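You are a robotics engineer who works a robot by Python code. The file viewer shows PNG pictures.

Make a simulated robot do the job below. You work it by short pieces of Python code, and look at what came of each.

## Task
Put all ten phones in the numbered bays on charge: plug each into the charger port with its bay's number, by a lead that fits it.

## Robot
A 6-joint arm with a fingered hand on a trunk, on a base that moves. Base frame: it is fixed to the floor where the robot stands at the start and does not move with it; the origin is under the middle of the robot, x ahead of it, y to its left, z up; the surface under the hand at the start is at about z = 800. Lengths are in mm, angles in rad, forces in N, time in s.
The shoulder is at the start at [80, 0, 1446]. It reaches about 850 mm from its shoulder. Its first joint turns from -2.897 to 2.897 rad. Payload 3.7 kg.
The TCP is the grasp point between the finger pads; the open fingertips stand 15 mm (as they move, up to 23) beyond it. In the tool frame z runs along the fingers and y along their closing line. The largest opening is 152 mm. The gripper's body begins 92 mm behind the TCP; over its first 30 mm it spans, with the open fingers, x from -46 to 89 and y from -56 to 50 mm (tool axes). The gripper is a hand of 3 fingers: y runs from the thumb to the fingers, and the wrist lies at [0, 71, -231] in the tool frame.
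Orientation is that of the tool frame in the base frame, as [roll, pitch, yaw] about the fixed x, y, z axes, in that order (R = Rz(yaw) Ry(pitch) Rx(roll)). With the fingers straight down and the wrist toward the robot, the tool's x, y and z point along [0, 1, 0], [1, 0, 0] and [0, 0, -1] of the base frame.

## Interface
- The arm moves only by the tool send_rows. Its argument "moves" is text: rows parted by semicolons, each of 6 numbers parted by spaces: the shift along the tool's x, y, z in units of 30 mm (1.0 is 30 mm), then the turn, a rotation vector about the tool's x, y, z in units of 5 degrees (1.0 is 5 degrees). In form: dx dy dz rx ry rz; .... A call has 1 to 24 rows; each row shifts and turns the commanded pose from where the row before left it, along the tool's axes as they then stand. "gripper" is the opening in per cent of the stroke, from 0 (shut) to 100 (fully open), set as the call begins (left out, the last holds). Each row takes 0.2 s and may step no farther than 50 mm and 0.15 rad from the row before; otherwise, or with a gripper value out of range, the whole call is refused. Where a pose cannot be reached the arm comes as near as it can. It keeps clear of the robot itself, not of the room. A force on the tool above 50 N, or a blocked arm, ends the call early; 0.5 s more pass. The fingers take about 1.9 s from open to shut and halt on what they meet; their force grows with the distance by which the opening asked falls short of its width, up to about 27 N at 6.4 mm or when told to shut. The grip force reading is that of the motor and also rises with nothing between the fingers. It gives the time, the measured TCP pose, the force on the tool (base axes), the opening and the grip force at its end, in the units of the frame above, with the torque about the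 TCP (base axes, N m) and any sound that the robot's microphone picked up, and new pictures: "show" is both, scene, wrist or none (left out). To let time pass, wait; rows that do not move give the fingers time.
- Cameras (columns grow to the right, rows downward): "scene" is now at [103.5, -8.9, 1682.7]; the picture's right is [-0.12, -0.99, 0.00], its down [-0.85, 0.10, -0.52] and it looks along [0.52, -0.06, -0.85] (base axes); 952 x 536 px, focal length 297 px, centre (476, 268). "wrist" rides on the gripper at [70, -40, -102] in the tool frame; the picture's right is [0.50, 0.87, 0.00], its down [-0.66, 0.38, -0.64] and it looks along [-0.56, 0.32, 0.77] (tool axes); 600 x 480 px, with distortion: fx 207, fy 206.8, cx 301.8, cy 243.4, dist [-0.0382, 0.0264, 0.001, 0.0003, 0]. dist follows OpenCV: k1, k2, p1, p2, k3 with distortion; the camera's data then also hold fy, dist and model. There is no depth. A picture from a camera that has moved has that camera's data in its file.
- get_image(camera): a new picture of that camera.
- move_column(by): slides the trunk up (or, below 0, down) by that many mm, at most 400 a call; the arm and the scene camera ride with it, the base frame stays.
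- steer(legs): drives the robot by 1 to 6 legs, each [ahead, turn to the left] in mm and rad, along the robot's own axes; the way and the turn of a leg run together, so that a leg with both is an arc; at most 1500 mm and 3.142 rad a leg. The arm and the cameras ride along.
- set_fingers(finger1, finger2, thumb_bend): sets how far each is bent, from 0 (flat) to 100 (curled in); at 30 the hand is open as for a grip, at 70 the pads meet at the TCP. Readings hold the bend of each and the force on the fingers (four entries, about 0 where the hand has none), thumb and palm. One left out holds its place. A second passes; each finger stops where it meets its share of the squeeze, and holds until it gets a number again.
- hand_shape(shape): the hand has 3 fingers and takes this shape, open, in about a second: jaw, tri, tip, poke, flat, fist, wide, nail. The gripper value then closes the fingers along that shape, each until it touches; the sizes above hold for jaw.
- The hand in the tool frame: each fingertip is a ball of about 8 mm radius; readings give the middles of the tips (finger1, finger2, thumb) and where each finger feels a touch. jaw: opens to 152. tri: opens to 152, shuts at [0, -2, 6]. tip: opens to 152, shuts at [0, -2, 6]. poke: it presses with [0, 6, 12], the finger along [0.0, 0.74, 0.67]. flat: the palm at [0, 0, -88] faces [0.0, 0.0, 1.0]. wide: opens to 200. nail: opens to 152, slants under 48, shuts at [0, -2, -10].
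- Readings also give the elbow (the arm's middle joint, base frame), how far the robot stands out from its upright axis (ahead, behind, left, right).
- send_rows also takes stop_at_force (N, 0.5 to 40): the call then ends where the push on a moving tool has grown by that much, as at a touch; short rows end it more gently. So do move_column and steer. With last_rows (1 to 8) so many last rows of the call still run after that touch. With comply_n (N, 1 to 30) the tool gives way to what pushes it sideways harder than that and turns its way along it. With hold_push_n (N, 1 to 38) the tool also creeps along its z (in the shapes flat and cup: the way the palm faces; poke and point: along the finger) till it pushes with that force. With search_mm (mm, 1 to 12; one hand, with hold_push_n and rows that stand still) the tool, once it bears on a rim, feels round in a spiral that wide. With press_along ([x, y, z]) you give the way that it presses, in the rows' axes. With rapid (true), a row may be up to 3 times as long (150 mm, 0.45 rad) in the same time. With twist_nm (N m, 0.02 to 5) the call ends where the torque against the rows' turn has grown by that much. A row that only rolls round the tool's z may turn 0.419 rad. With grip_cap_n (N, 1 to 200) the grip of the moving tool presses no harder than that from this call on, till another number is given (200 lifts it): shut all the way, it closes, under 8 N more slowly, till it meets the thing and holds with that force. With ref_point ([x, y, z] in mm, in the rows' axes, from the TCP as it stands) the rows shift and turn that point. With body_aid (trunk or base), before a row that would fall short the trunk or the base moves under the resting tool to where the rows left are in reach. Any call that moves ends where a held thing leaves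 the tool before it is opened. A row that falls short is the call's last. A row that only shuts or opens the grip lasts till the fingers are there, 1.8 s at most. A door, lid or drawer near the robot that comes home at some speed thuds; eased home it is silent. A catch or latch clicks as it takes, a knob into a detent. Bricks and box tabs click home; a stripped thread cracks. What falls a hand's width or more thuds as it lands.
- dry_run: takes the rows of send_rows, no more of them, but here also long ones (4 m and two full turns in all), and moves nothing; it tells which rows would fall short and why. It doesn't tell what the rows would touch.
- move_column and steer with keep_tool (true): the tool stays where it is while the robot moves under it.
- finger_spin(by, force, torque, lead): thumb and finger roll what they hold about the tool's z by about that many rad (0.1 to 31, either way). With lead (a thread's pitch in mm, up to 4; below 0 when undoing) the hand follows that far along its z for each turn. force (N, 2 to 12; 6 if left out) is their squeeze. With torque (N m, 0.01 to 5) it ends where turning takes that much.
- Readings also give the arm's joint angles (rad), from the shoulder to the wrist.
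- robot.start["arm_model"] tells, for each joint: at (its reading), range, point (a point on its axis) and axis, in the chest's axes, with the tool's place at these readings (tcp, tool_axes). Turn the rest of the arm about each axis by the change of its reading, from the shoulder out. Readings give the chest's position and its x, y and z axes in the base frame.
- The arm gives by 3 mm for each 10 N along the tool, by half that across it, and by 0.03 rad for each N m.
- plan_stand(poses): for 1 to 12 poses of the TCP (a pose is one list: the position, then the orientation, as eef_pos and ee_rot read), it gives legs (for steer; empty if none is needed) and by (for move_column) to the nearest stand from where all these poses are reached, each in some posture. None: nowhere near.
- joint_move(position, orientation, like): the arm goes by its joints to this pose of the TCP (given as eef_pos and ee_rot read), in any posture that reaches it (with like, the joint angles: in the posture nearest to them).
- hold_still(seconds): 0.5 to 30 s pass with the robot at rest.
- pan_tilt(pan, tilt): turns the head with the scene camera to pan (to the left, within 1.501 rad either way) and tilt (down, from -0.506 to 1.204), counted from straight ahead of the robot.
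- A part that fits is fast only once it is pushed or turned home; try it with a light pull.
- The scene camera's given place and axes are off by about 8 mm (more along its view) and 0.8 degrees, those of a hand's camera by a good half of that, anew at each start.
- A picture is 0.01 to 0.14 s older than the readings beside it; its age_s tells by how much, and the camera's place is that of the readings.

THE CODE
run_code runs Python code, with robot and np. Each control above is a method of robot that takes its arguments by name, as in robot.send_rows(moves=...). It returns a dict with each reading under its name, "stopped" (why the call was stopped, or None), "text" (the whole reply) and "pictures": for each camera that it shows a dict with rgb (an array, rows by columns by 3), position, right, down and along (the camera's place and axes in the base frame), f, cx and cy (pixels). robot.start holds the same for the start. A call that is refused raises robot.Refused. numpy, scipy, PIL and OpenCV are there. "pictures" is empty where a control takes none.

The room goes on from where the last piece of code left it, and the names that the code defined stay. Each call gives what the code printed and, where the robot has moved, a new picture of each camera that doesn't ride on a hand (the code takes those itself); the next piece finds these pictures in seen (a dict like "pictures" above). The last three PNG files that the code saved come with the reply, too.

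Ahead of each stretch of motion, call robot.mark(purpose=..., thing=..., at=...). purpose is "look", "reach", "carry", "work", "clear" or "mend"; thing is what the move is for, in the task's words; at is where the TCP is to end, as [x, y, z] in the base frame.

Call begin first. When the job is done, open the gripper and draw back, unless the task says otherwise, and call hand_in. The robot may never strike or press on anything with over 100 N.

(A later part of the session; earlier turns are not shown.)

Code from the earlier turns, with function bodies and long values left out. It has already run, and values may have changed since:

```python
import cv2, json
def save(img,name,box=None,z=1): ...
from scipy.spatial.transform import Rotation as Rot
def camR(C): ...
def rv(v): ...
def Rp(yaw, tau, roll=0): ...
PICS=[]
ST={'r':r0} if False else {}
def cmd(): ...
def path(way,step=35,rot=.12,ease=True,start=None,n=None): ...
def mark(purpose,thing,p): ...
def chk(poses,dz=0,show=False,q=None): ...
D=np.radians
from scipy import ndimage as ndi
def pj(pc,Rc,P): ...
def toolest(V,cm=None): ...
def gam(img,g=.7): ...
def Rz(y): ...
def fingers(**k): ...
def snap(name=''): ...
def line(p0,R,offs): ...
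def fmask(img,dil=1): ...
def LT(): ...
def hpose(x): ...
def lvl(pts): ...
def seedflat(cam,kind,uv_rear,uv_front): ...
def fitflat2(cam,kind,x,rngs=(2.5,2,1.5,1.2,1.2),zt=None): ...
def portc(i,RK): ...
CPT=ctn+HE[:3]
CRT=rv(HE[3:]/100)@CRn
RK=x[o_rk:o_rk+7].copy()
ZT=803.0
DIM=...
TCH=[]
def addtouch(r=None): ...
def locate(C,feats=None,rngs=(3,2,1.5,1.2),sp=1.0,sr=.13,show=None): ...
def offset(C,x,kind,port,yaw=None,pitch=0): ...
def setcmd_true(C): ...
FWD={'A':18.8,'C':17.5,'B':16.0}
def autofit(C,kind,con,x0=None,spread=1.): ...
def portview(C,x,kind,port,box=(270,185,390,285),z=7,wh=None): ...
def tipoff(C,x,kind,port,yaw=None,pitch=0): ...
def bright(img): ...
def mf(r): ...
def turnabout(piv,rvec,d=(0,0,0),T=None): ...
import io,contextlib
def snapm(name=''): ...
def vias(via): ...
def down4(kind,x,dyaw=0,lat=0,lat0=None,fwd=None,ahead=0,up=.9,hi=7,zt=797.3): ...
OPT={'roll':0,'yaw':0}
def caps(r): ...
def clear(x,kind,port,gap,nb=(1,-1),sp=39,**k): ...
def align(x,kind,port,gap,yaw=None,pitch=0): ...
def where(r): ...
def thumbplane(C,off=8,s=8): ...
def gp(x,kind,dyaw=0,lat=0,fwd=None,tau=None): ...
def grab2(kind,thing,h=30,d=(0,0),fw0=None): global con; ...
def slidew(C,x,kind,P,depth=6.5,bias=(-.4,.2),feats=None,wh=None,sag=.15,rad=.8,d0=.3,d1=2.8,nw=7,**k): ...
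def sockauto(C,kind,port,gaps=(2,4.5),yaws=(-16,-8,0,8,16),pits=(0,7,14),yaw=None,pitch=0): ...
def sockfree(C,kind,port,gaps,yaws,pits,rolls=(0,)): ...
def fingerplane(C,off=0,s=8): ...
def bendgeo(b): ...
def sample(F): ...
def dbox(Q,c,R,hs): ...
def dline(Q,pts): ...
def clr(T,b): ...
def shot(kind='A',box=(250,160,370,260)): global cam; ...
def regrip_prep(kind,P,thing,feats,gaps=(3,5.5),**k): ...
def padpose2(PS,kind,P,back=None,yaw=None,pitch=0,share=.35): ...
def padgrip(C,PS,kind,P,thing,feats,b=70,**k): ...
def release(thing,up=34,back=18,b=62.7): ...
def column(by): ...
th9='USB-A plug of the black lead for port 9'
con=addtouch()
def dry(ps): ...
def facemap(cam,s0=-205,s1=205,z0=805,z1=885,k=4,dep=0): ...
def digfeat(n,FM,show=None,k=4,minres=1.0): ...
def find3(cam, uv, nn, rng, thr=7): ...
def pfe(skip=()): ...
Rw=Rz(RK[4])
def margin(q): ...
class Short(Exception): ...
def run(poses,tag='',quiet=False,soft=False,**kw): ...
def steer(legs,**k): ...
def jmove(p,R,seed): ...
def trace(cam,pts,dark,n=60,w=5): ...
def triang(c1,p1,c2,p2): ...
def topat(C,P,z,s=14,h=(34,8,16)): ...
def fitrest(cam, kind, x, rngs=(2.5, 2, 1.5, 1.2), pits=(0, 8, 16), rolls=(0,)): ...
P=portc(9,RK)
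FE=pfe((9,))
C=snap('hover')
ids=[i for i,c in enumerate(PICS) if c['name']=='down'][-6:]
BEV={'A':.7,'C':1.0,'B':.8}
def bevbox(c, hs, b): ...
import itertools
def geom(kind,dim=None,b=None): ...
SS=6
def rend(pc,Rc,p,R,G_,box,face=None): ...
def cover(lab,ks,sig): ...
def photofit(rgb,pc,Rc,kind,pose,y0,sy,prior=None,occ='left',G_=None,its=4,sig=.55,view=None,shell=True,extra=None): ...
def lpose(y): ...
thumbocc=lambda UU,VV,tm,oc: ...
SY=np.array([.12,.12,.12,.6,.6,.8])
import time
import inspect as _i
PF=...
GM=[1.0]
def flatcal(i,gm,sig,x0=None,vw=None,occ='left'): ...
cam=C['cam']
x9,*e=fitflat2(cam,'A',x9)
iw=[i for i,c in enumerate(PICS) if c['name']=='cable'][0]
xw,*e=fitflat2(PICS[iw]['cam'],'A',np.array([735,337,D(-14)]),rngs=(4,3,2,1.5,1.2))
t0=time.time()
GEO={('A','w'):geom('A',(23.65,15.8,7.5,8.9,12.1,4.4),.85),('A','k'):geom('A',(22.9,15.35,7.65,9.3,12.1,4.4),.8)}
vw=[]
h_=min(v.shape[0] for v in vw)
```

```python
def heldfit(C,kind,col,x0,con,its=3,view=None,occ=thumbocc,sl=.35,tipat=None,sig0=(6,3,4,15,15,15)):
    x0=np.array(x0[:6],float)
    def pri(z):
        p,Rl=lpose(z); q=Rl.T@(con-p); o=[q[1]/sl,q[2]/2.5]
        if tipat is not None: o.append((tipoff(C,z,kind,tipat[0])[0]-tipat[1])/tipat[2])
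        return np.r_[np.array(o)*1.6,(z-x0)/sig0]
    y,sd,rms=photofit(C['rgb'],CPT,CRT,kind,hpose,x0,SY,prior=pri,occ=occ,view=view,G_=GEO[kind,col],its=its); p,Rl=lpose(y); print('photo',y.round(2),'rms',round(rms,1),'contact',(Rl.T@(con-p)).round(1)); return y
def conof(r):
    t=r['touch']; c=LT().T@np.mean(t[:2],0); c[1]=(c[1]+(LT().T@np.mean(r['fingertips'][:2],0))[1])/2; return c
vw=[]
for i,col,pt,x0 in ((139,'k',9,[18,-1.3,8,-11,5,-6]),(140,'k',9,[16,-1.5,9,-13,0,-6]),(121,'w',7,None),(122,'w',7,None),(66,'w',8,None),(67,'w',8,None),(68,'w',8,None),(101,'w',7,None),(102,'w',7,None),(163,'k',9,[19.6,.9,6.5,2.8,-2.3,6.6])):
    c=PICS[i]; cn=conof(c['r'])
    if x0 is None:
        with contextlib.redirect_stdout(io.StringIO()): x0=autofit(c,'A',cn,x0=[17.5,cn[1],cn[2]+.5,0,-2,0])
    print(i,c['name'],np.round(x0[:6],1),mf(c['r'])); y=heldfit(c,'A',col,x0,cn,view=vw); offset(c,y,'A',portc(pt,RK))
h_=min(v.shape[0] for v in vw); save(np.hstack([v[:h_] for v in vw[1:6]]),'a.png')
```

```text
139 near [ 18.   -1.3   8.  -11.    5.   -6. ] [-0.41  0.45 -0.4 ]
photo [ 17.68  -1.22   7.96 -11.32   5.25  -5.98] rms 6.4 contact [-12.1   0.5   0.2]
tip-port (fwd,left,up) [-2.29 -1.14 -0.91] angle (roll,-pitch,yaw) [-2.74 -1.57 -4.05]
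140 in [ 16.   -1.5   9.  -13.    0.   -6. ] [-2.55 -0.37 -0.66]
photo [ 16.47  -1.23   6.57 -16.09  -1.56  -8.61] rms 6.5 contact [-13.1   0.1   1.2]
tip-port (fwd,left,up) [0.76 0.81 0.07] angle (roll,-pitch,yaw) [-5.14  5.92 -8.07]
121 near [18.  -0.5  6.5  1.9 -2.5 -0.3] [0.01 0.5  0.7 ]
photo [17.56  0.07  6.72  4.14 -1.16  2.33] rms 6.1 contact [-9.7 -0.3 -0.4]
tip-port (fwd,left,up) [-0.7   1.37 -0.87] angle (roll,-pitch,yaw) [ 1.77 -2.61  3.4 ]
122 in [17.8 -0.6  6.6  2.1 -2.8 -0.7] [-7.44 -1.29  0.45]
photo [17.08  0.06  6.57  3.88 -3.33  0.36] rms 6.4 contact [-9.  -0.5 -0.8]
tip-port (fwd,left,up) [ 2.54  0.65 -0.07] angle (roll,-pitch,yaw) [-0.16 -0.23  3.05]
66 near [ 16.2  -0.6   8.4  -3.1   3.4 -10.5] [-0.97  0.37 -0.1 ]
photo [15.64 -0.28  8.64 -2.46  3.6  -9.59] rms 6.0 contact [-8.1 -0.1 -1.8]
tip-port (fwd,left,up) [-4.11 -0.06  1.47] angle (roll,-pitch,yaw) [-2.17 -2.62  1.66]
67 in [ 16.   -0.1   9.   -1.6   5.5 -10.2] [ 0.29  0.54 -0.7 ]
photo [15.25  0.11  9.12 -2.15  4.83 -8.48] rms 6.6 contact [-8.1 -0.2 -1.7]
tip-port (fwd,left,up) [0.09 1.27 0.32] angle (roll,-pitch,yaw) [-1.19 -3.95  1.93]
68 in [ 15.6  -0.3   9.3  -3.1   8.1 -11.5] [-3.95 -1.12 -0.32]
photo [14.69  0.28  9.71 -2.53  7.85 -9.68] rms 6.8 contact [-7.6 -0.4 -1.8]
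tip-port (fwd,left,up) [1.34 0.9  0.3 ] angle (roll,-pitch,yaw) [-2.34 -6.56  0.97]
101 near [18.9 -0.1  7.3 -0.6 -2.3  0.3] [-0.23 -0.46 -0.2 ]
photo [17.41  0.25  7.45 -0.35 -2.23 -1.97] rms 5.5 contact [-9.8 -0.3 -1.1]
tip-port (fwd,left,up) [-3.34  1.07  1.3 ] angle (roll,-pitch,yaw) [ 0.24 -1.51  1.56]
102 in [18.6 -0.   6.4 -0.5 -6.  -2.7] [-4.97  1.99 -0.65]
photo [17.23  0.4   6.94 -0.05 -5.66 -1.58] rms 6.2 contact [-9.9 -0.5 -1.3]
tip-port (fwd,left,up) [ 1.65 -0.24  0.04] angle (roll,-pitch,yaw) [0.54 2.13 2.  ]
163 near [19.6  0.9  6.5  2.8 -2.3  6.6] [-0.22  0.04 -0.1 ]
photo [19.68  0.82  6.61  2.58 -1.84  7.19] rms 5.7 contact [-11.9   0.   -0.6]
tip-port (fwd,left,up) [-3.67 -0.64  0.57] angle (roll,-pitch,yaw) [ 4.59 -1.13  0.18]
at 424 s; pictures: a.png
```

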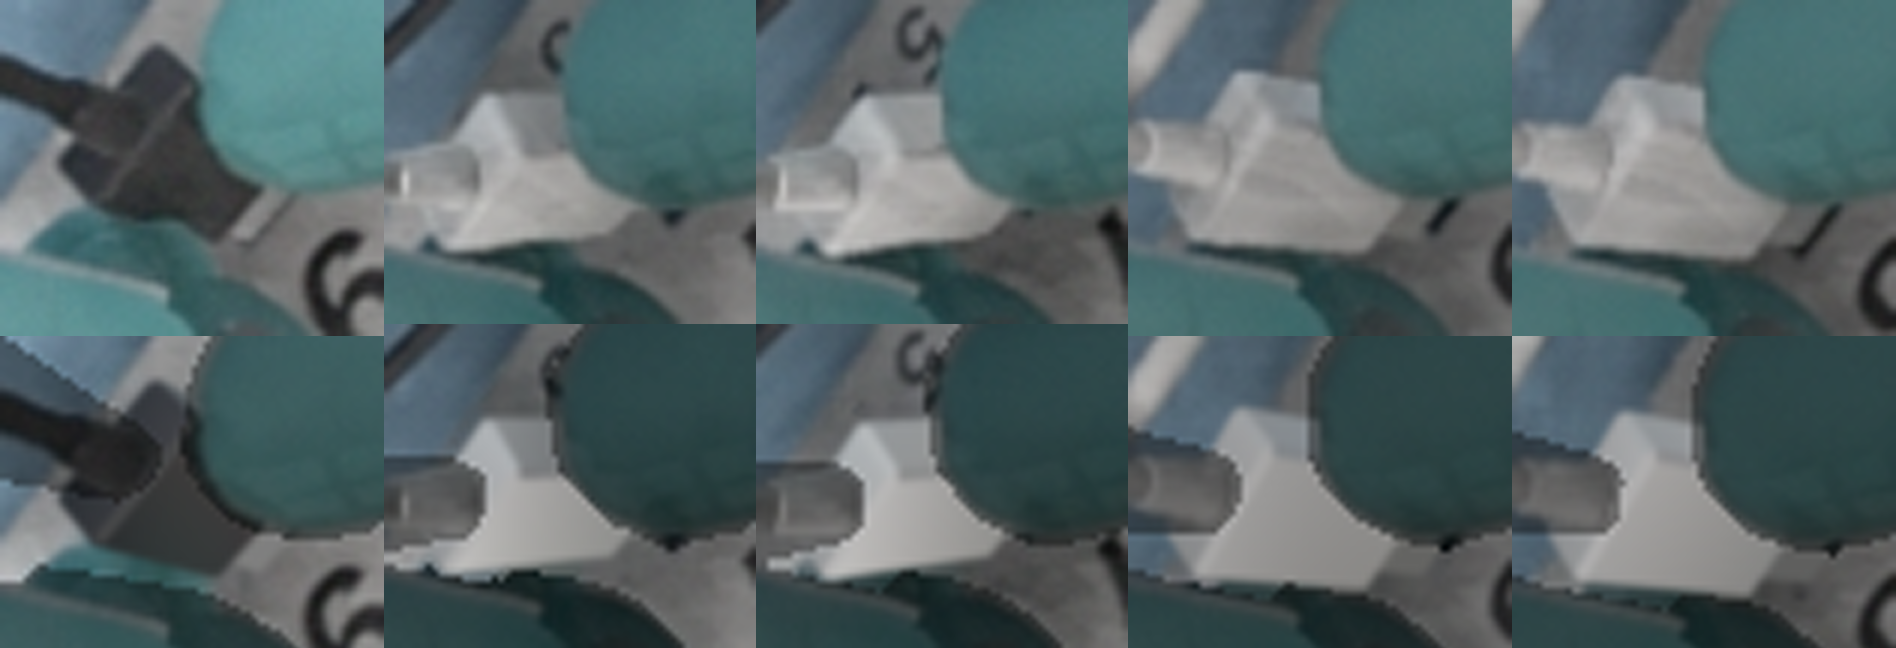

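```python
def hview(vw,C,extra=None):
    a=np.hstack([vw[-1][:vw[-1].shape[0]//2],vw[-1][vw[-1].shape[0]//2:]]); a=cv2.resize(a,(int(a.shape[1]*420/a.shape[0]),420),interpolation=cv2.INTER_CUBIC)
    b=cv2.resize(gam(C['rgb'],.8),(700,560),interpolation=cv2.INTER_CUBIC); W_=max(a.shape[1],700+(extra.shape[1] if extra is not None else 0)); out=np.zeros((980,W_,3),np.uint8); out[:420,:a.shape[1]]=a; out[420:,:700]=b
    if extra is not None: e=extra[:560]; out[420:420+e.shape[0],700:700+e.shape[1]]=e
    save(out,'a.png')
def grab3(kind,col,thing,h=30,d=(0,0),fw0=None):
    global con
    r=fingers(finger1=100,finger2=100); TCH.clear(); print('closed',lvl(r['fingertips'][:2]),mf(r))
    if min(r['finger forces'][:2])<3: C=snap('closed'); save(gam(C['rgb'],.8),'a.png',z=2); raise Short('no grip')
    p,R=cmd(); mark('carry',thing,p+[d[0],d[1],h]); r=run(path([(p+[0,0,10],R),(p+[d[0],d[1],h],R)],step=11),'lift'); print(lvl(r['fingertips'][:2]),lvl(r.get('touch') or []))
    C=snap('lift'); con=addtouch(); print('con',con)
    with contextlib.redirect_stdout(io.StringIO()): x=autofit(C,kind,con,x0=[fw0 or FWD[kind]-1.5,con[1],con[2]+.5,0,-4,0])
    print('edge',x[:6].round(1)); vw=[]; x=heldfit(C,kind,col,x,con,view=vw); hview(vw,C); return x
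setcmd_true(C); y,_=flatcal(175,.75,.55,x9); x9=np.array([y[0]+.3,y[1],D(y[2])]); mark('reach',th9,gp(x9,'A',0,0,18)[0])
ok=down4('A',x9,0,0,None,18,up=1.6); Cd=PICS[-1]; locate(Cd,FE); print(Cd['T'][0])
if ok: x=grab3('A','k',th9,h=38,fw0=17.5)
```

```text
{'a touch in row 5; it went on from row 7': ''}
touch t 426.9 stop None p [617.69 295.7  798.2 ] err [-0.64  1.95  3.1 ] rerr [0.02 0.1  0.31] F [-0.2 -0.1  0.1] ff [0.1, 0.0, 0.0, 0.0, 0.1, 0.1] zc 1442.2
z 797.9 ok True []
locate [ 0.09 -0.92 -0.19  0.02  0.   -0.01] sd [0.39 0.2  0.21] rms 0.31 [('P8', 6), ('D7', 26), ('D8', 31), ('D10', 65)]
[617.57 293.93 797.74]
fingers None [71.0, 71.0, 100.0] [(17.2, -10.3), (17.0, -9.4), (-29.7, -39.6)] [13.6, 14.2, 0.1, 0.1, 0.1, 0.0]
closed [array([ 2.4, 14.8, 13.3]), array([  2.8, -14.6,  12.5])] [-0.07 -0.03  0.55]
lift t 429.7 stop None p [619.11 294.1  835.  ] err [0.78 0.35 1.9 ] rerr [0.04 0.16 0.25] F [0.14 0.02 0.5 ] ff [13.1, 13.2, 0.0, 0.1, 0.0, 0.1] zc 1442.2
[array([ 2.4, 14.8, 13.3]), array([  2.8, -14.6,  12.5])] [array([7.5, 7.6, 7.2]), array([ 7.6, -8.5,  6.2])]
con [ 7.55 -0.17  6.73]
edge [20.7 -0.6  6.8 -1.6 -2.6 -0.1]
photo [20.12 -0.61  6.66 -1.56 -4.06 -1.38] rms 5.6 contact [-12.6   0.1  -0.8]
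at 430 s; pictures: scene, b.png, a.png
```

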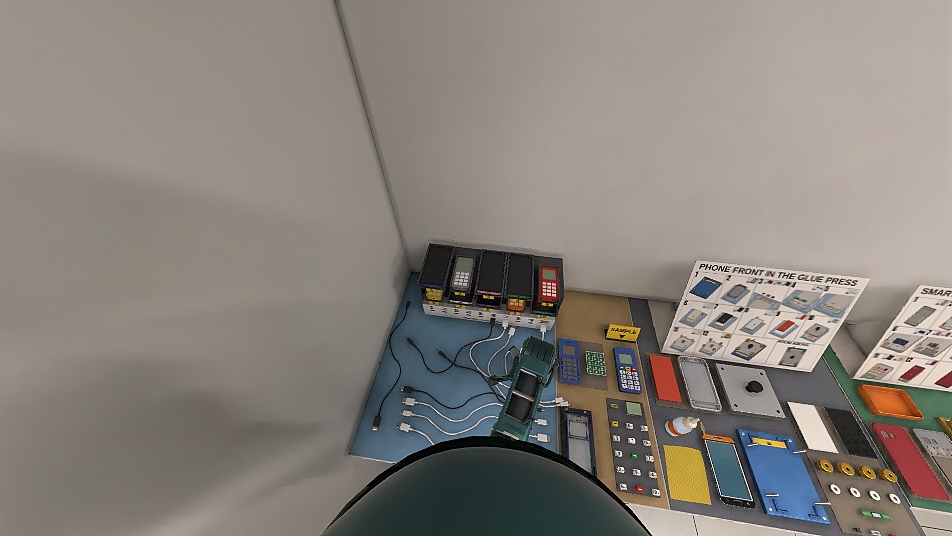

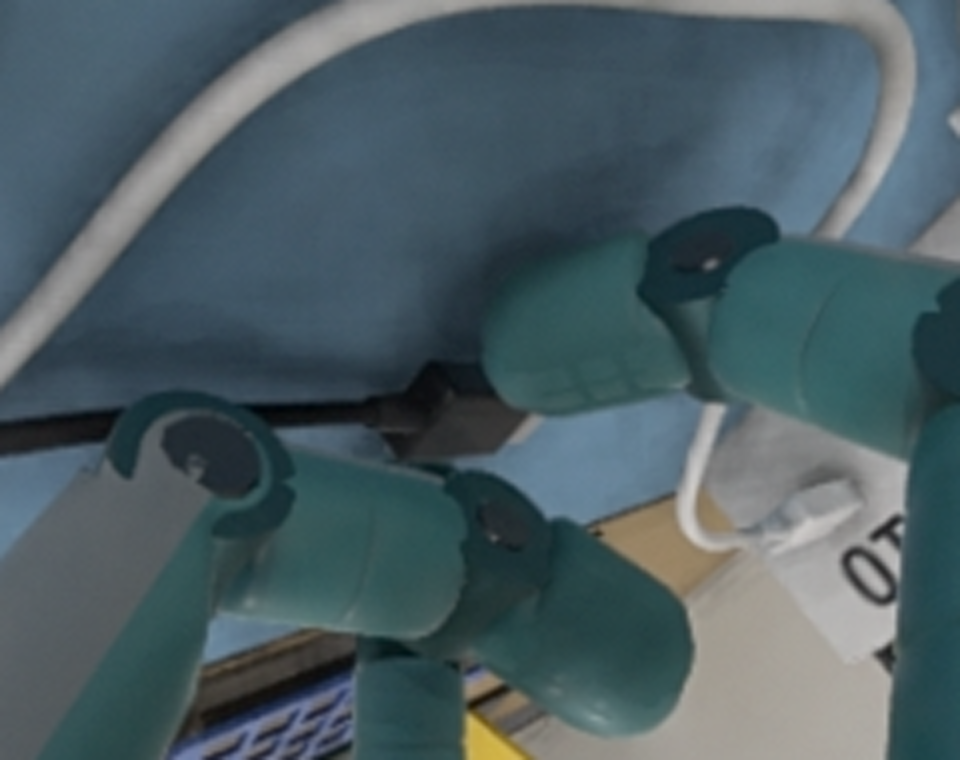

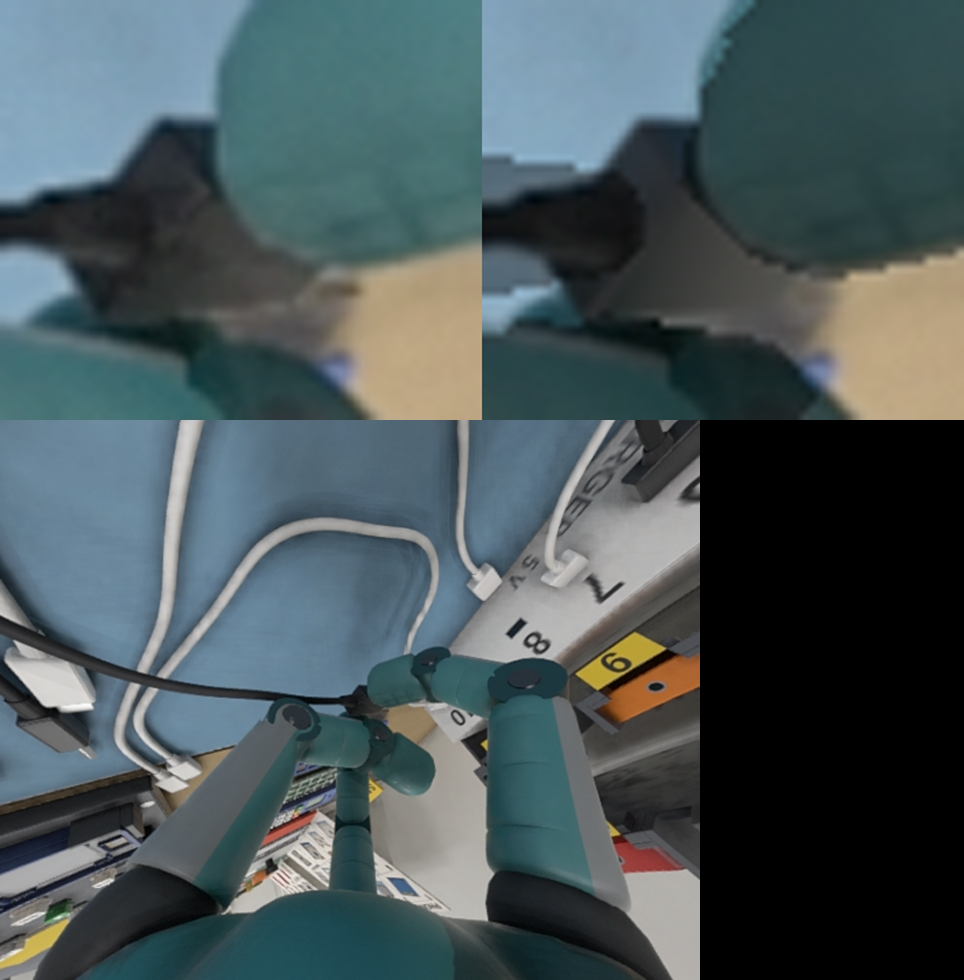

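```python
def seeit(x,kind,col,P,feats,name='front',loaded=False,box=(290,205,370,270),wh=None,newcon=True,**k):
    global con
    C=(snapm if loaded else snap)(name)
    if newcon: con=addtouch()
    locate(C,feats); vw=[]; x2=heldfit(C,kind,col,x,con if newcon else conof(C['r']),view=vw); offset(C,x2,kind,P,**k); hview(vw,C,portview(C,x2,kind,P,box=box,z=8,wh=wh)); return x2,C
def approach3(C,x,kind,col,P,thing,feats,gap=3,wh=None,**k):
    setcmd_true(C); T=align(x,kind,P,gap,**k); mark('work',thing,align(x,kind,P,-4.3,**k)[0]); run(path([T],step=6,rot=.04),'near',quiet=True)
    x2,C=seeit(x,kind,col,P,feats,'near',wh=wh,**k); x=(x+x2)/2; offset(C,x,kind,P,**k); return x,C
def slide3(C,x,kind,col,P,feats,depth=5.2,bias=(.25,.1),sag=.15,rad=.45,wh=None,**k):
    setcmd_true(C); o=tipoff(C,x,kind,P,**k); p,R=cmd(); Rw=Rz(k.get('yaw') or RK[4])@rv([0,-k.get('pitch',0),0])
    L=[(min(o[0]+.7,-1.2),0,0),(-1,0,0),(-.3,0,0)]
    for i,d in enumerate(np.linspace(.4,2.6,6)):
        a=i*2*np.pi/4.5; q=rad*min(1,i/1.5); L.append((d,-q*np.cos(a),q*np.sin(a)))
    L+=[(d,0,0) for d in np.linspace(2.6,depth,3)[1:]]+[(depth,0,0)]*2
    r=run(line(p,R,[Rw@[d-o[0],bias[0]-o[1]+u,bias[1]-o[2]+v+sag*max(0,d)] for d,u,v in L]),'slide'); where(r); print(r.get('heard'),lvl(r['touch']))
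    return seeit(x,kind,col,P,feats,'in',True,wh=wh,newcon=False,**k)
OPT.update(roll=0,yaw=0,pitch=-.5); clear(x,'A',P,-4.5)
T=align(x,'A',P,14); ps=path([(np.array([660,293,848.]),Rp(D(-6),D(35))),(T[0]+[-8,0,8],T[1]),T],step=20); print(chk(ps+[align(x,'A',P,-16)])[:2])
mark('carry',th9,T[0]); r=run(ps,'carry'); x,C=seeit(x,'A','k',P,FE); clear(x,'A',P,-4.5)
x,C=approach3(C,x,'A','k',P,th9,FE)
```

```text
clearance (neighbour, face) left,right [(np.float64(2.8), np.float64(9.2)), (np.float64(1.6), np.float64(7.4))]
(np.float64(0.342), np.float64(0.0))
carry t 431.4 stop None p [703.75 292.26 831.4 ] err [-0.58  0.19  3.15] rerr [ 0.03 -0.02  0.34] F [-0.68 -0.23  0.4 ] ff [13.0, 13.0, 0.0, 0.0, 0.1, 0.0] zc 1442.2
locate [-0.22  1.3   0.92  0.01 -0.    0.01] sd [0.2  0.11 0.13] rms 0.27 [('P8', 11), ('D6', 51), ('D7', 33), ('D9', 52)]
photo [20.14 -0.18  6.84 -0.16 -3.05 -0.31] rms 6.3 contact [-12.8  -0.1  -0.6]
tip-port (fwd,left,up) [-14.87   2.36   3.56] angle (roll,-pitch,yaw) [ 1.03 -0.54  1.59]
clearance (neighbour, face) left,right [(np.float64(2.4), np.float64(8.0)), (np.float64(2.1), np.float64(7.9))]
locate [ 0.07  0.13 -0.17  0.08  0.    0.  ] sd [0.2  0.09 0.14] rms 0.2 [('P8', 14), ('D6', 18), ('D7', 33), ('D8', 6), ('D9', 52)]
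photo [20.15 -0.23  6.84 -0.85 -3.06 -0.49] rms 5.9 contact [-12.7  -0.1  -0.5]
tip-port (fwd,left,up) [-3.05 -1.8  -0.46] angle (roll,-pitch,yaw) [ 0.21  0.54 -0.55]
tip-port (fwd,left,up) [-3.05 -1.72 -0.46] angle (roll,-pitch,yaw) [ 0.28  0.54 -0.2 ]
at 432 s; pictures: scene, a.png
```

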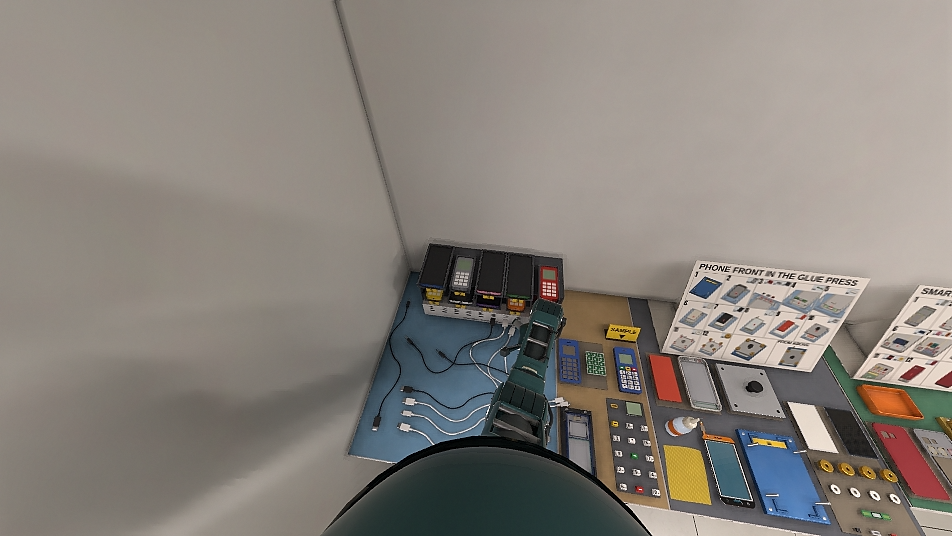

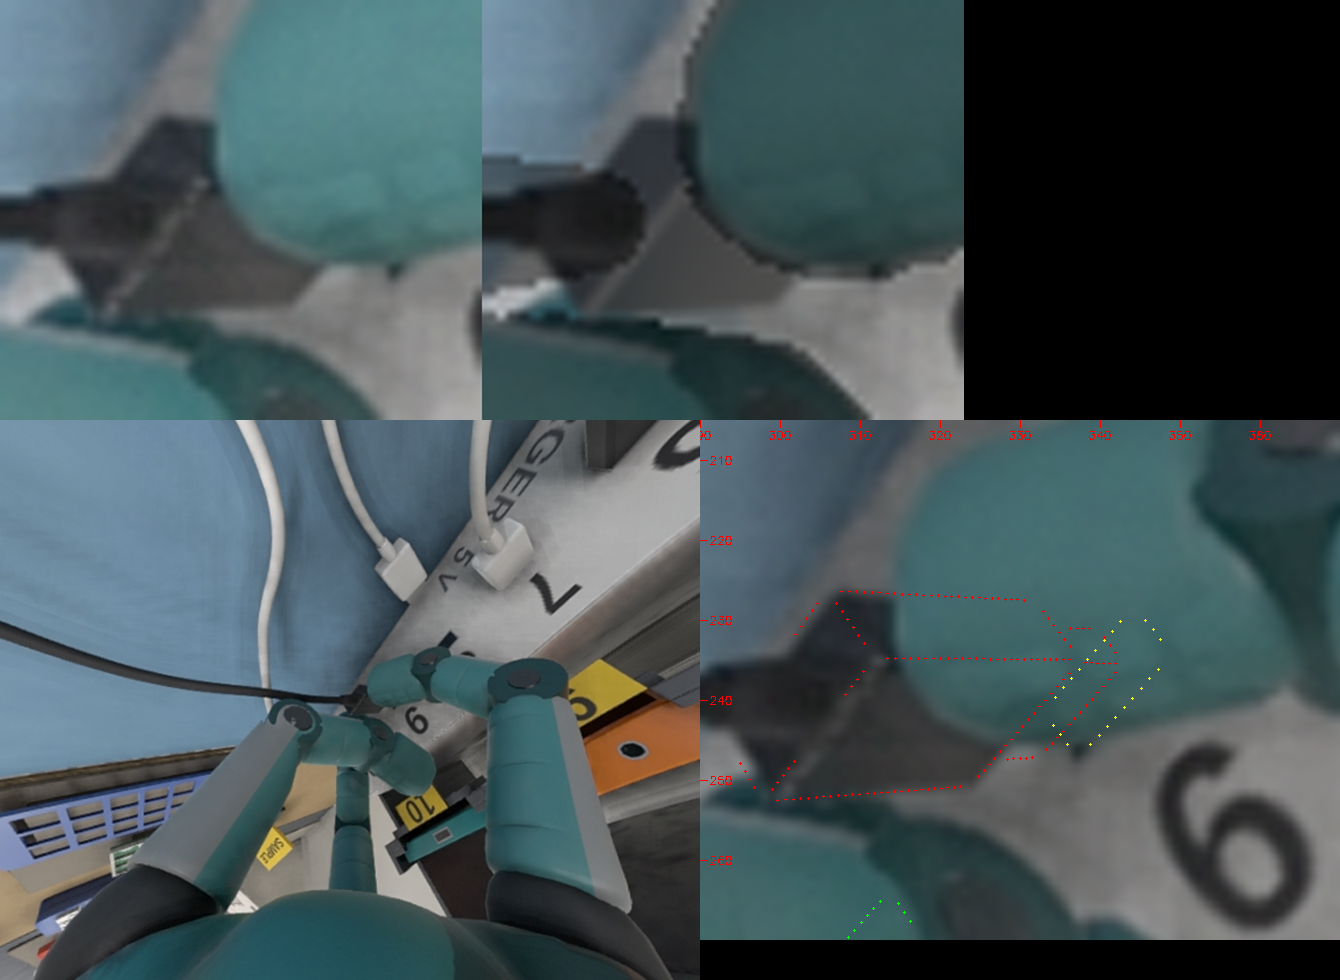

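```python
def trim(C,x,kind,col,P,feats,gap=1.3,bias=(.25,.1),wh=None,gain=.85,**k):
    setcmd_true(C); o=tipoff(C,x,kind,P,**k); p,R=cmd(); Rw=Rz(k.get('yaw') or RK[4])@rv([0,-k.get('pitch',0),0]); d=np.array([max(0,-gap-o[0]),(bias[0]-o[1])*gain,(bias[1]-o[2])*gain])
    run([(p+Rw@(d*[.4,1,1]),R),(p+Rw@d,R)],'trim',quiet=True); C=snap('trim'); locate(C,feats); offset(C,x,kind,P,**k); return C
C=trim(C,x,'A','k',P,FE); o=tipoff(C,x,'A',P)
if abs(o[1]-.25)<1 and abs(o[2]-.1)<1: x3,C=slide3(C,x,'A','k',P,FE)
```

```text
locate [-0.03 -0.12  0.55  0.02 -0.01  0.01] sd [0.19 0.09 0.13] rms 0.22 [('P8', 14), ('D6', 25), ('D7', 33), ('D9', 52), ('D10', 8)]
tip-port (fwd,left,up) [-1.37  0.11  0.22] angle (roll,-pitch,yaw) [ 0.37  0.59 -0.16]
slide t 435.8 stop None p [720.1 291.5 830.4] err [-3.27 -0.58  1.06] rerr [ 0.    0.12 -0.23] F [-4.29 -3.26 -1.4 ] ff [12.8, 15.5, 0.0, 0.0, 0.1, 0.0] zc 1442.5
F [-4.61 -2.65 -0.43] T [ 0.02  0.01 -0.1 ] acts at y,z [-22.  -2.]
None [array([4.9, 8.5, 8. ]), array([ 7.3, -8.1,  7.3])]
locate [-0.53  0.41 -0.68  0.01  0.    0.03] sd [0.2  0.09 0.13] rms 0.22 [('P8', 16), ('D6', 19), ('D7', 33), ('D8', 8), ('D9', 51)]
photo [19.55  0.23  6.18  1.91 -5.2  -1.04] rms 5.7 contact [-13.5  -0.    0.3]
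tip-port (fwd,left,up) [ 1.22  0.52 -0.15] angle (roll,-pitch,yaw) [-0.39  2.79  2.08]
at 436 s; pictures: scene, a.png
```

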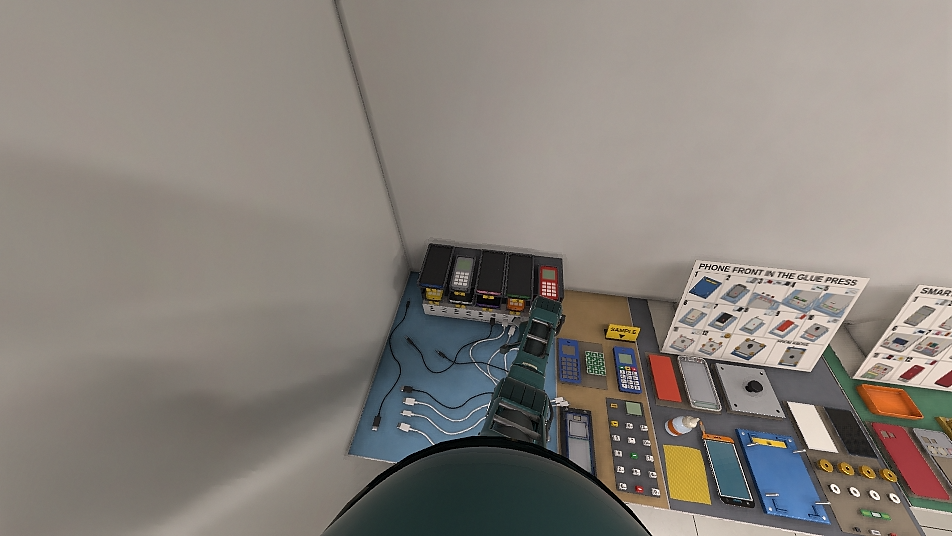

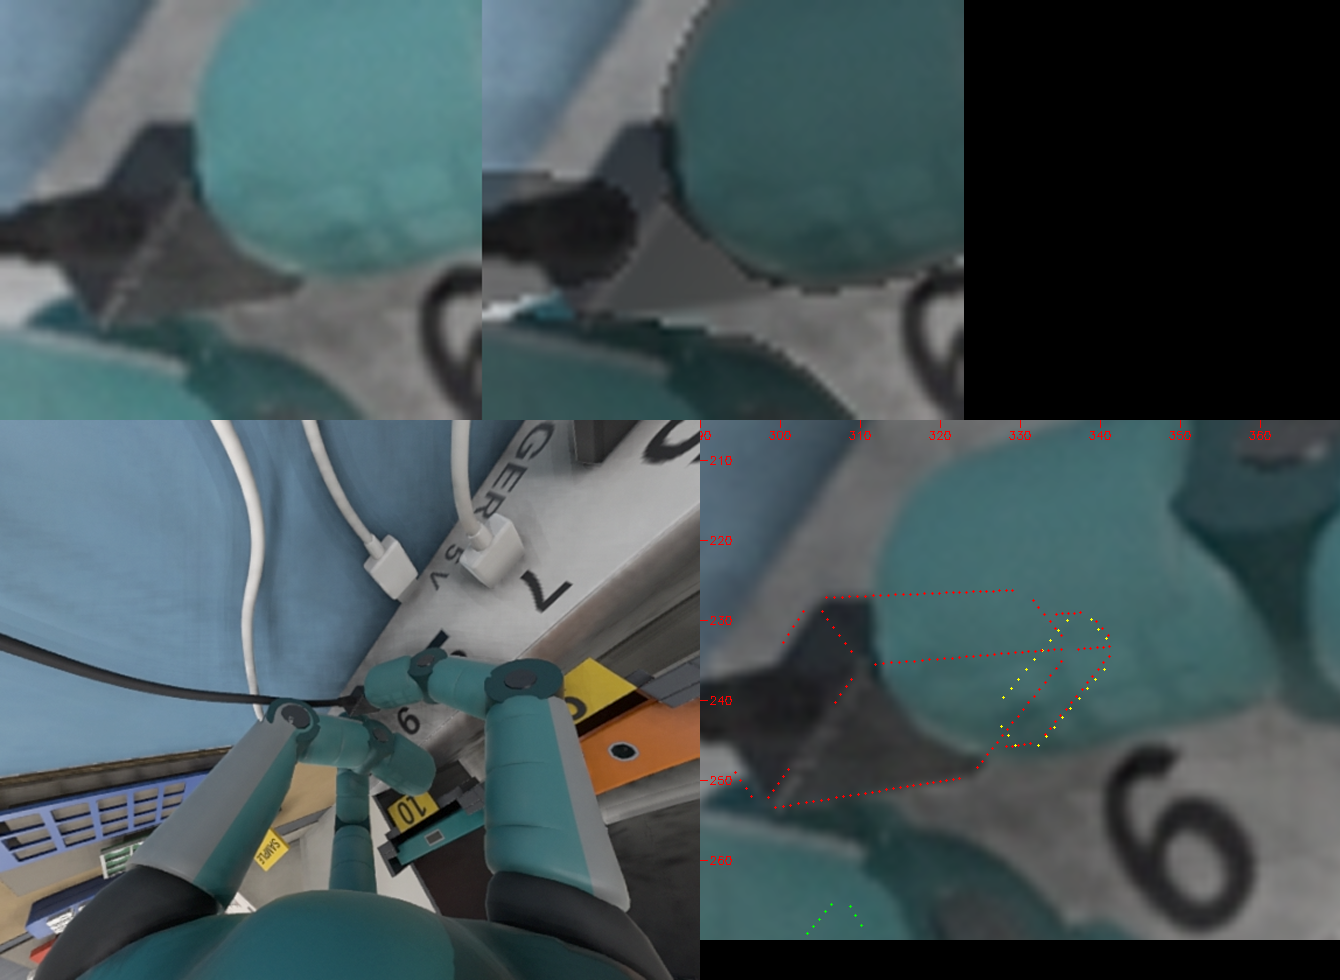

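```python
def deeper(x,kind,col,P,feats,d=3,sag=.17,ky=.28,kz=.25,wh=None,**k):
    F=mf(ST['r']); p,R=cmd(); Rw=Rz(k.get('yaw') or RK[4]); n=int(np.ceil(d/1.2)); l=np.array([0,F[1]*ky,F[2]*kz])
    r=run(line(p,R,[Rw@(l*min(1,(i+1)/2)+np.array([1,0,sag])*d*min(1,(i+.6)/n)) for i in range(n+3)]),'deeper'); where(r); print(r.get('heard'),lvl(r['touch']))
    return seeit(x,kind,col,P,feats,'in',True,wh=wh,newcon=False,**k)
x3,C=deeper(x3,'A','k',P,FE,2.5)
```

```text
deeper t 437.2 stop None p [722.34 290.15 828.7 ] err [-3.53 -1.16 -0.96] rerr [ 0.06  0.17 -0.12] F [-8.12 -1.18  0.6 ] ff [15.5, 17.2, 0.0, 0.1, 0.1, 0.1] zc 1442.2
F [-7.46 -2.12  0.8 ] T [-0.   -0.09 -0.02] acts at y,z [-3. 12.]
None [array([5.8, 8. , 7.9]), array([ 8. , -7.8,  7.2])]
locate [ 0.22  0.55  0.13 -0.01 -0.    0.03] sd [0.19 0.09 0.13] rms 0.17 [('P8', 18), ('D6', 14), ('D7', 33), ('D8', 12), ('D9', 49)]
photo [19.07  0.53  6.49  3.91 -4.2   2.63] rms 5.7 contact [-12.2   0.2   0.1]
tip-port (fwd,left,up) [2.71 0.36 0.18] angle (roll,-pitch,yaw) [3.22 2.   4.09]
at 437 s; pictures: scene, a.png
```

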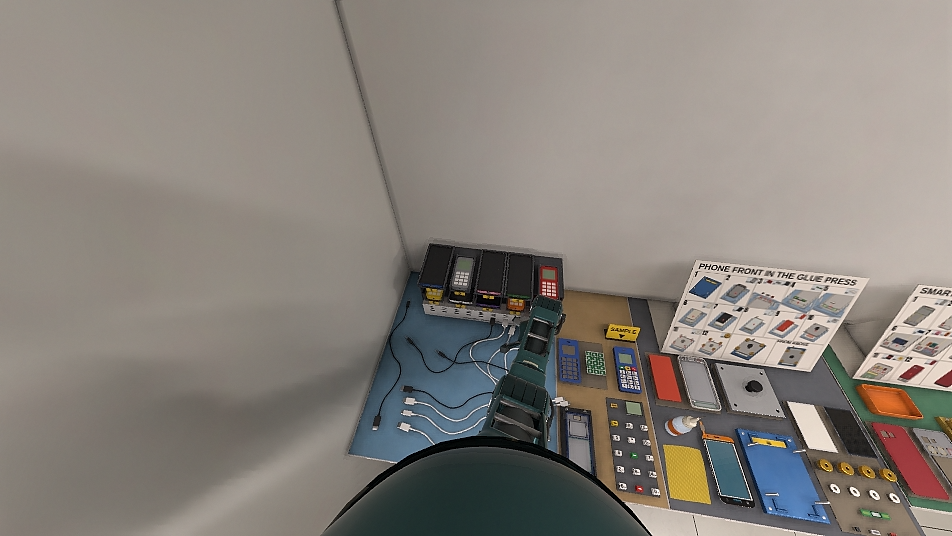

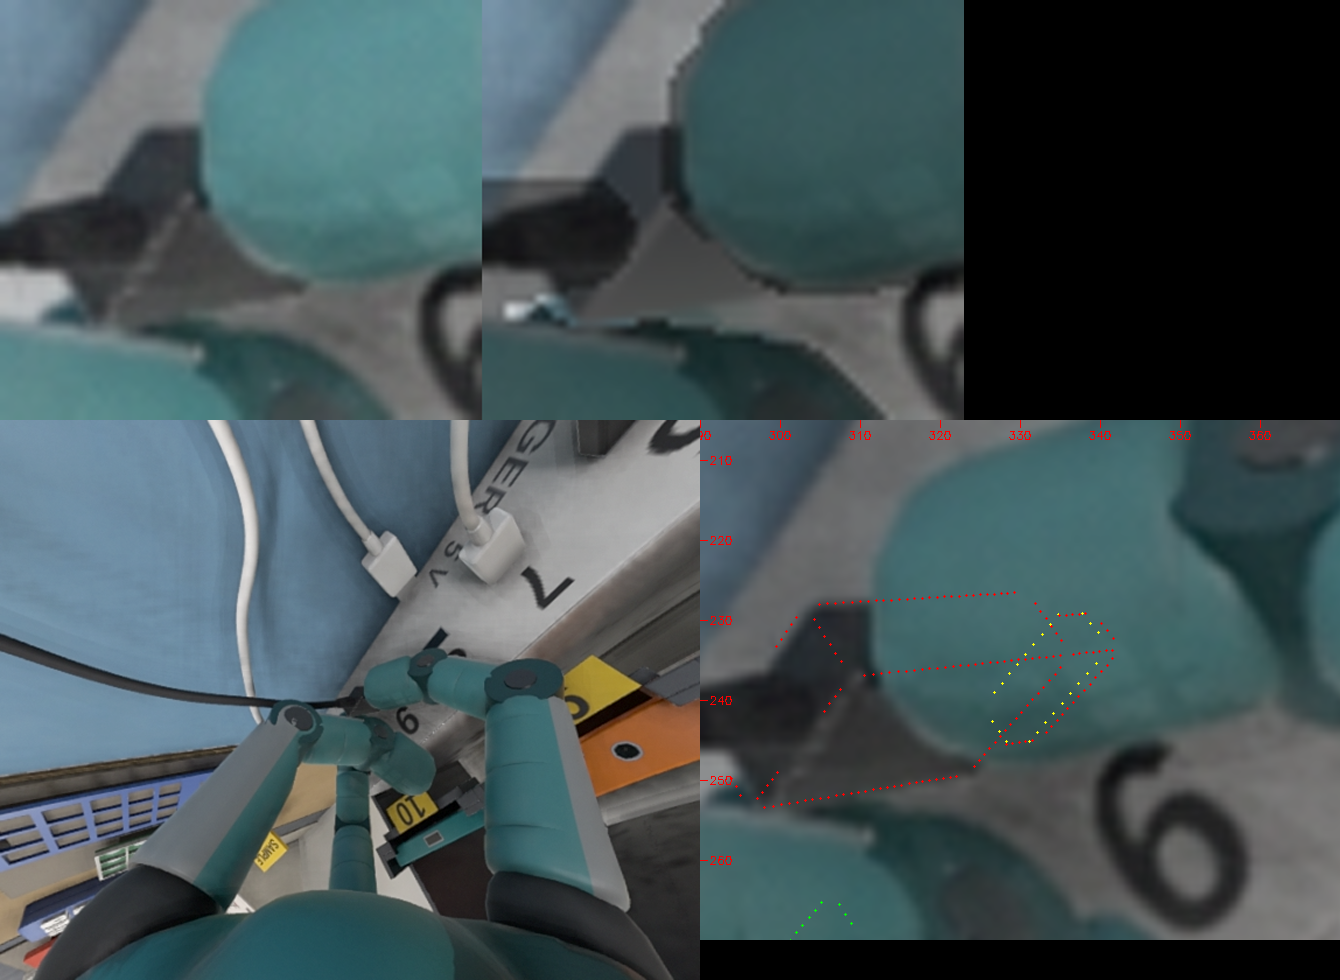

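```python
T0=cmd(); ps=[turnabout(P,np.array([D(-1.5),0,D(-3.5)])*min(1,s*1.5),Rw@[3*s,-.5*s,.6*s],T0) for s in (.2,.4,.6,.8,1,1,1)]
r=run(ps,'deeper'); where(r); print(r.get('heard'),lvl(r['touch'])); x3,C=seeit(x3,'A','k',P,FE,'in',True,newcon=False)
```

```text
deeper t 438.7 stop None p [723.68 291.89 828.4 ] err [-5.2  -0.01 -1.84] rerr [-0.08  0.4  -0.35] F [-8.51 -0.38  1.7 ] ff [16.4, 17.3, 0.2, 0.1, 0.1, 0.0] zc 1442.2
F [-8.34 -0.93  1.01] T [ 0.01 -0.11 -0.04] acts at y,z [-5. 13.]
None [array([5.8, 7.3, 8.1]), array([ 6.9, -7.5,  7.5])]
locate [ 0.22 -0.46  0.56 -0.   -0.   -0.  ] sd [0.25 0.1  0.15] rms 0.17 [('P8', 17), ('D7', 33), ('D8', 11), ('D9', 48)]
photo [18.87  1.05  6.52  7.61 -4.93  2.88] rms 5.8 contact [-12.7  -0.    0.2]
tip-port (fwd,left,up) [3.85 0.69 0.01] angle (roll,-pitch,yaw) [1.62 2.96 4.04]
at 439 s; pictures: scene, a.png
```

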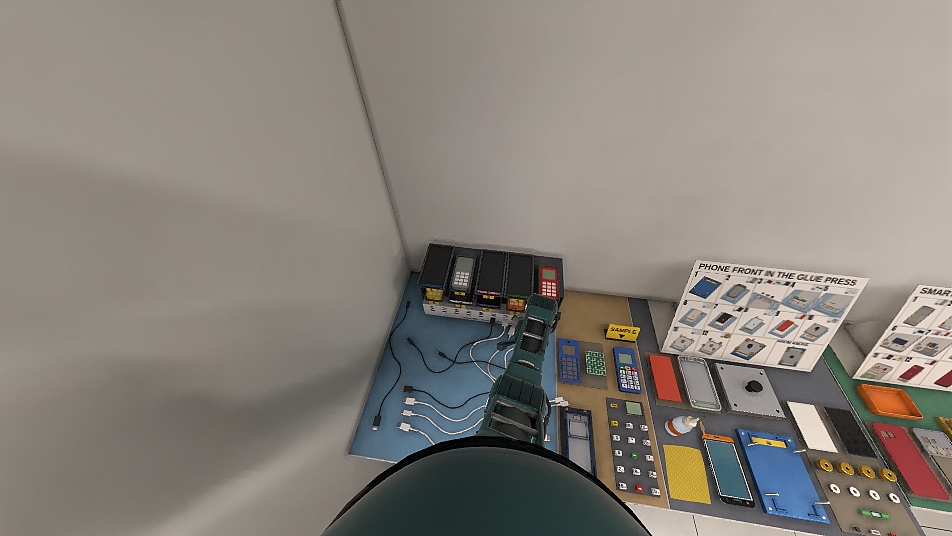

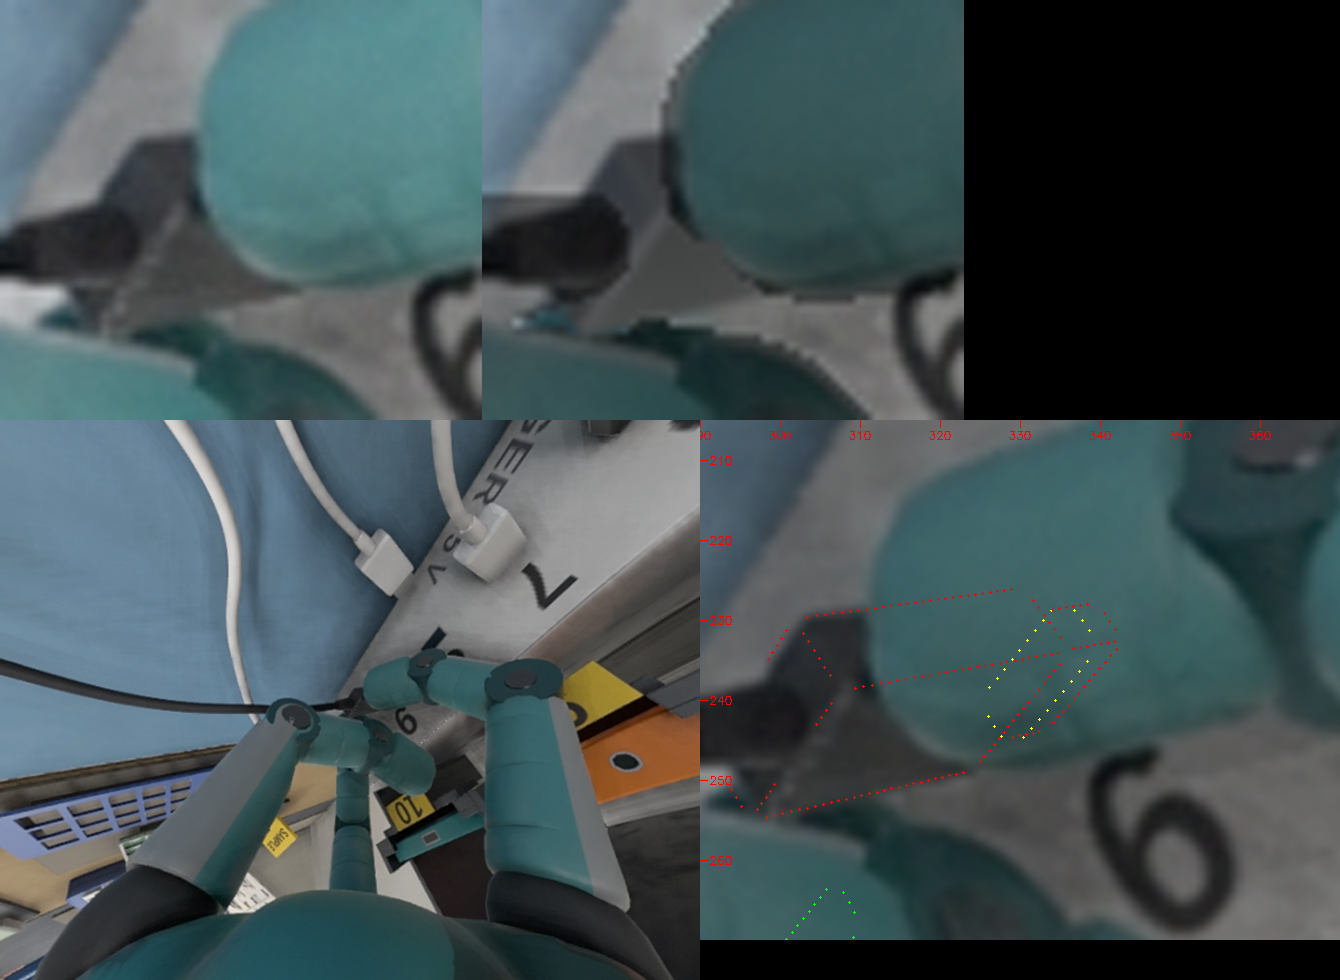

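```python
def sockphoto(C,kind,col,P,starts,yaw=None,pitch=0,show=True,its=2):
    cam=C['cam']; Rw=Rz(RK[4] if yaw is None else yaw)@rv([0,-pitch,0]); out=[]
    def pose(y):
        R=Rw@Rot.from_euler('ZYX',[y[1],-y[2],y[5]],degrees=True).as_matrix(); return P+Rw@[0,y[3],y[4]]-R[:,0]*y[0],R
    for s_ in starts:
        y0=np.r_[s_[:3],0,0,s_[5] if len(s_)>5 else 0.]; vw=[]
        y,sd,rms=photofit(C['rgb'],cam['position'],camR(cam),kind,pose,y0,np.array([.15,.6,.6,.1,.1,.8]),prior=lambda z:np.r_[(z[:3]-y0[:3])/[4,10,10],z[3]/.25,z[4]/.2,z[5]/6],G_=GEO[kind,col],its=its,shell=False,view=vw); out.append((rms,y,pose(y),vw))
    out.sort(key=lambda t:t[0]); print('photo: gap,yaw,pitch,dy,dz,roll',[(round(r_,1),y.round(1).tolist()) for r_,y,_,_ in out[:3]])
    if show: hview(out[0][3],C)
    return out[0][1:3]
C,y,PS=regrip_prep('A',P,th9,FE,gaps=(4,6)); y,PS=sockphoto(C,'A','k',P,[y,(5,4,3)])
```

```text
let go t 440.8 stop None p [712.47 293.73 860.  ] err [0.4  1.58 1.25] rerr [-0.22  0.07 -0.12] F [ 0.5  -1.15  0.  ] ff [0.0, 0.0, 0.0, 0.1, 0.1, 0.0] zc 1443.3
fingers None [66.0, 65.0, 100.0] [(19.8, 2.5), (19.6, 2.7), (-29.1, -38.8)] [0.0, 0.0, 0.0, 0.1, 0.0, 0.1]
[62.0, 62.0, 99.0] [(23.2, 5.9), (24.0, 5.6), (-28.9, -40.3)]
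locate [-0.34  0.26  0.62 -0.   -0.01  0.02] sd [0.22 0.1  0.18] rms 0.2 [('P8', 24), ('D6', 29), ('D7', 33), ('D8', 49), ('D9', 28)]
[(np.float64(99.1), [4.5, 2.0, -4.6, -0.1, -0.0, -1.0]), (np.float64(95.6), [4.3, 3.6, -2.9, -0.1, -0.0, -1.0]), (np.float64(93.5), [4.0, 5.7, -1.0, -0.0, -0.0, -1.1])]
photo: gap,yaw,pitch,dy,dz,roll [(4.1, [5.2, 2.4, -4.1, 0.1, 0.3, 0.0]), (4.4, [5.1, 2.5, -4.2, 0.0, 0.1, -0.0])]
at 443 s; pictures: scene, a.png
```

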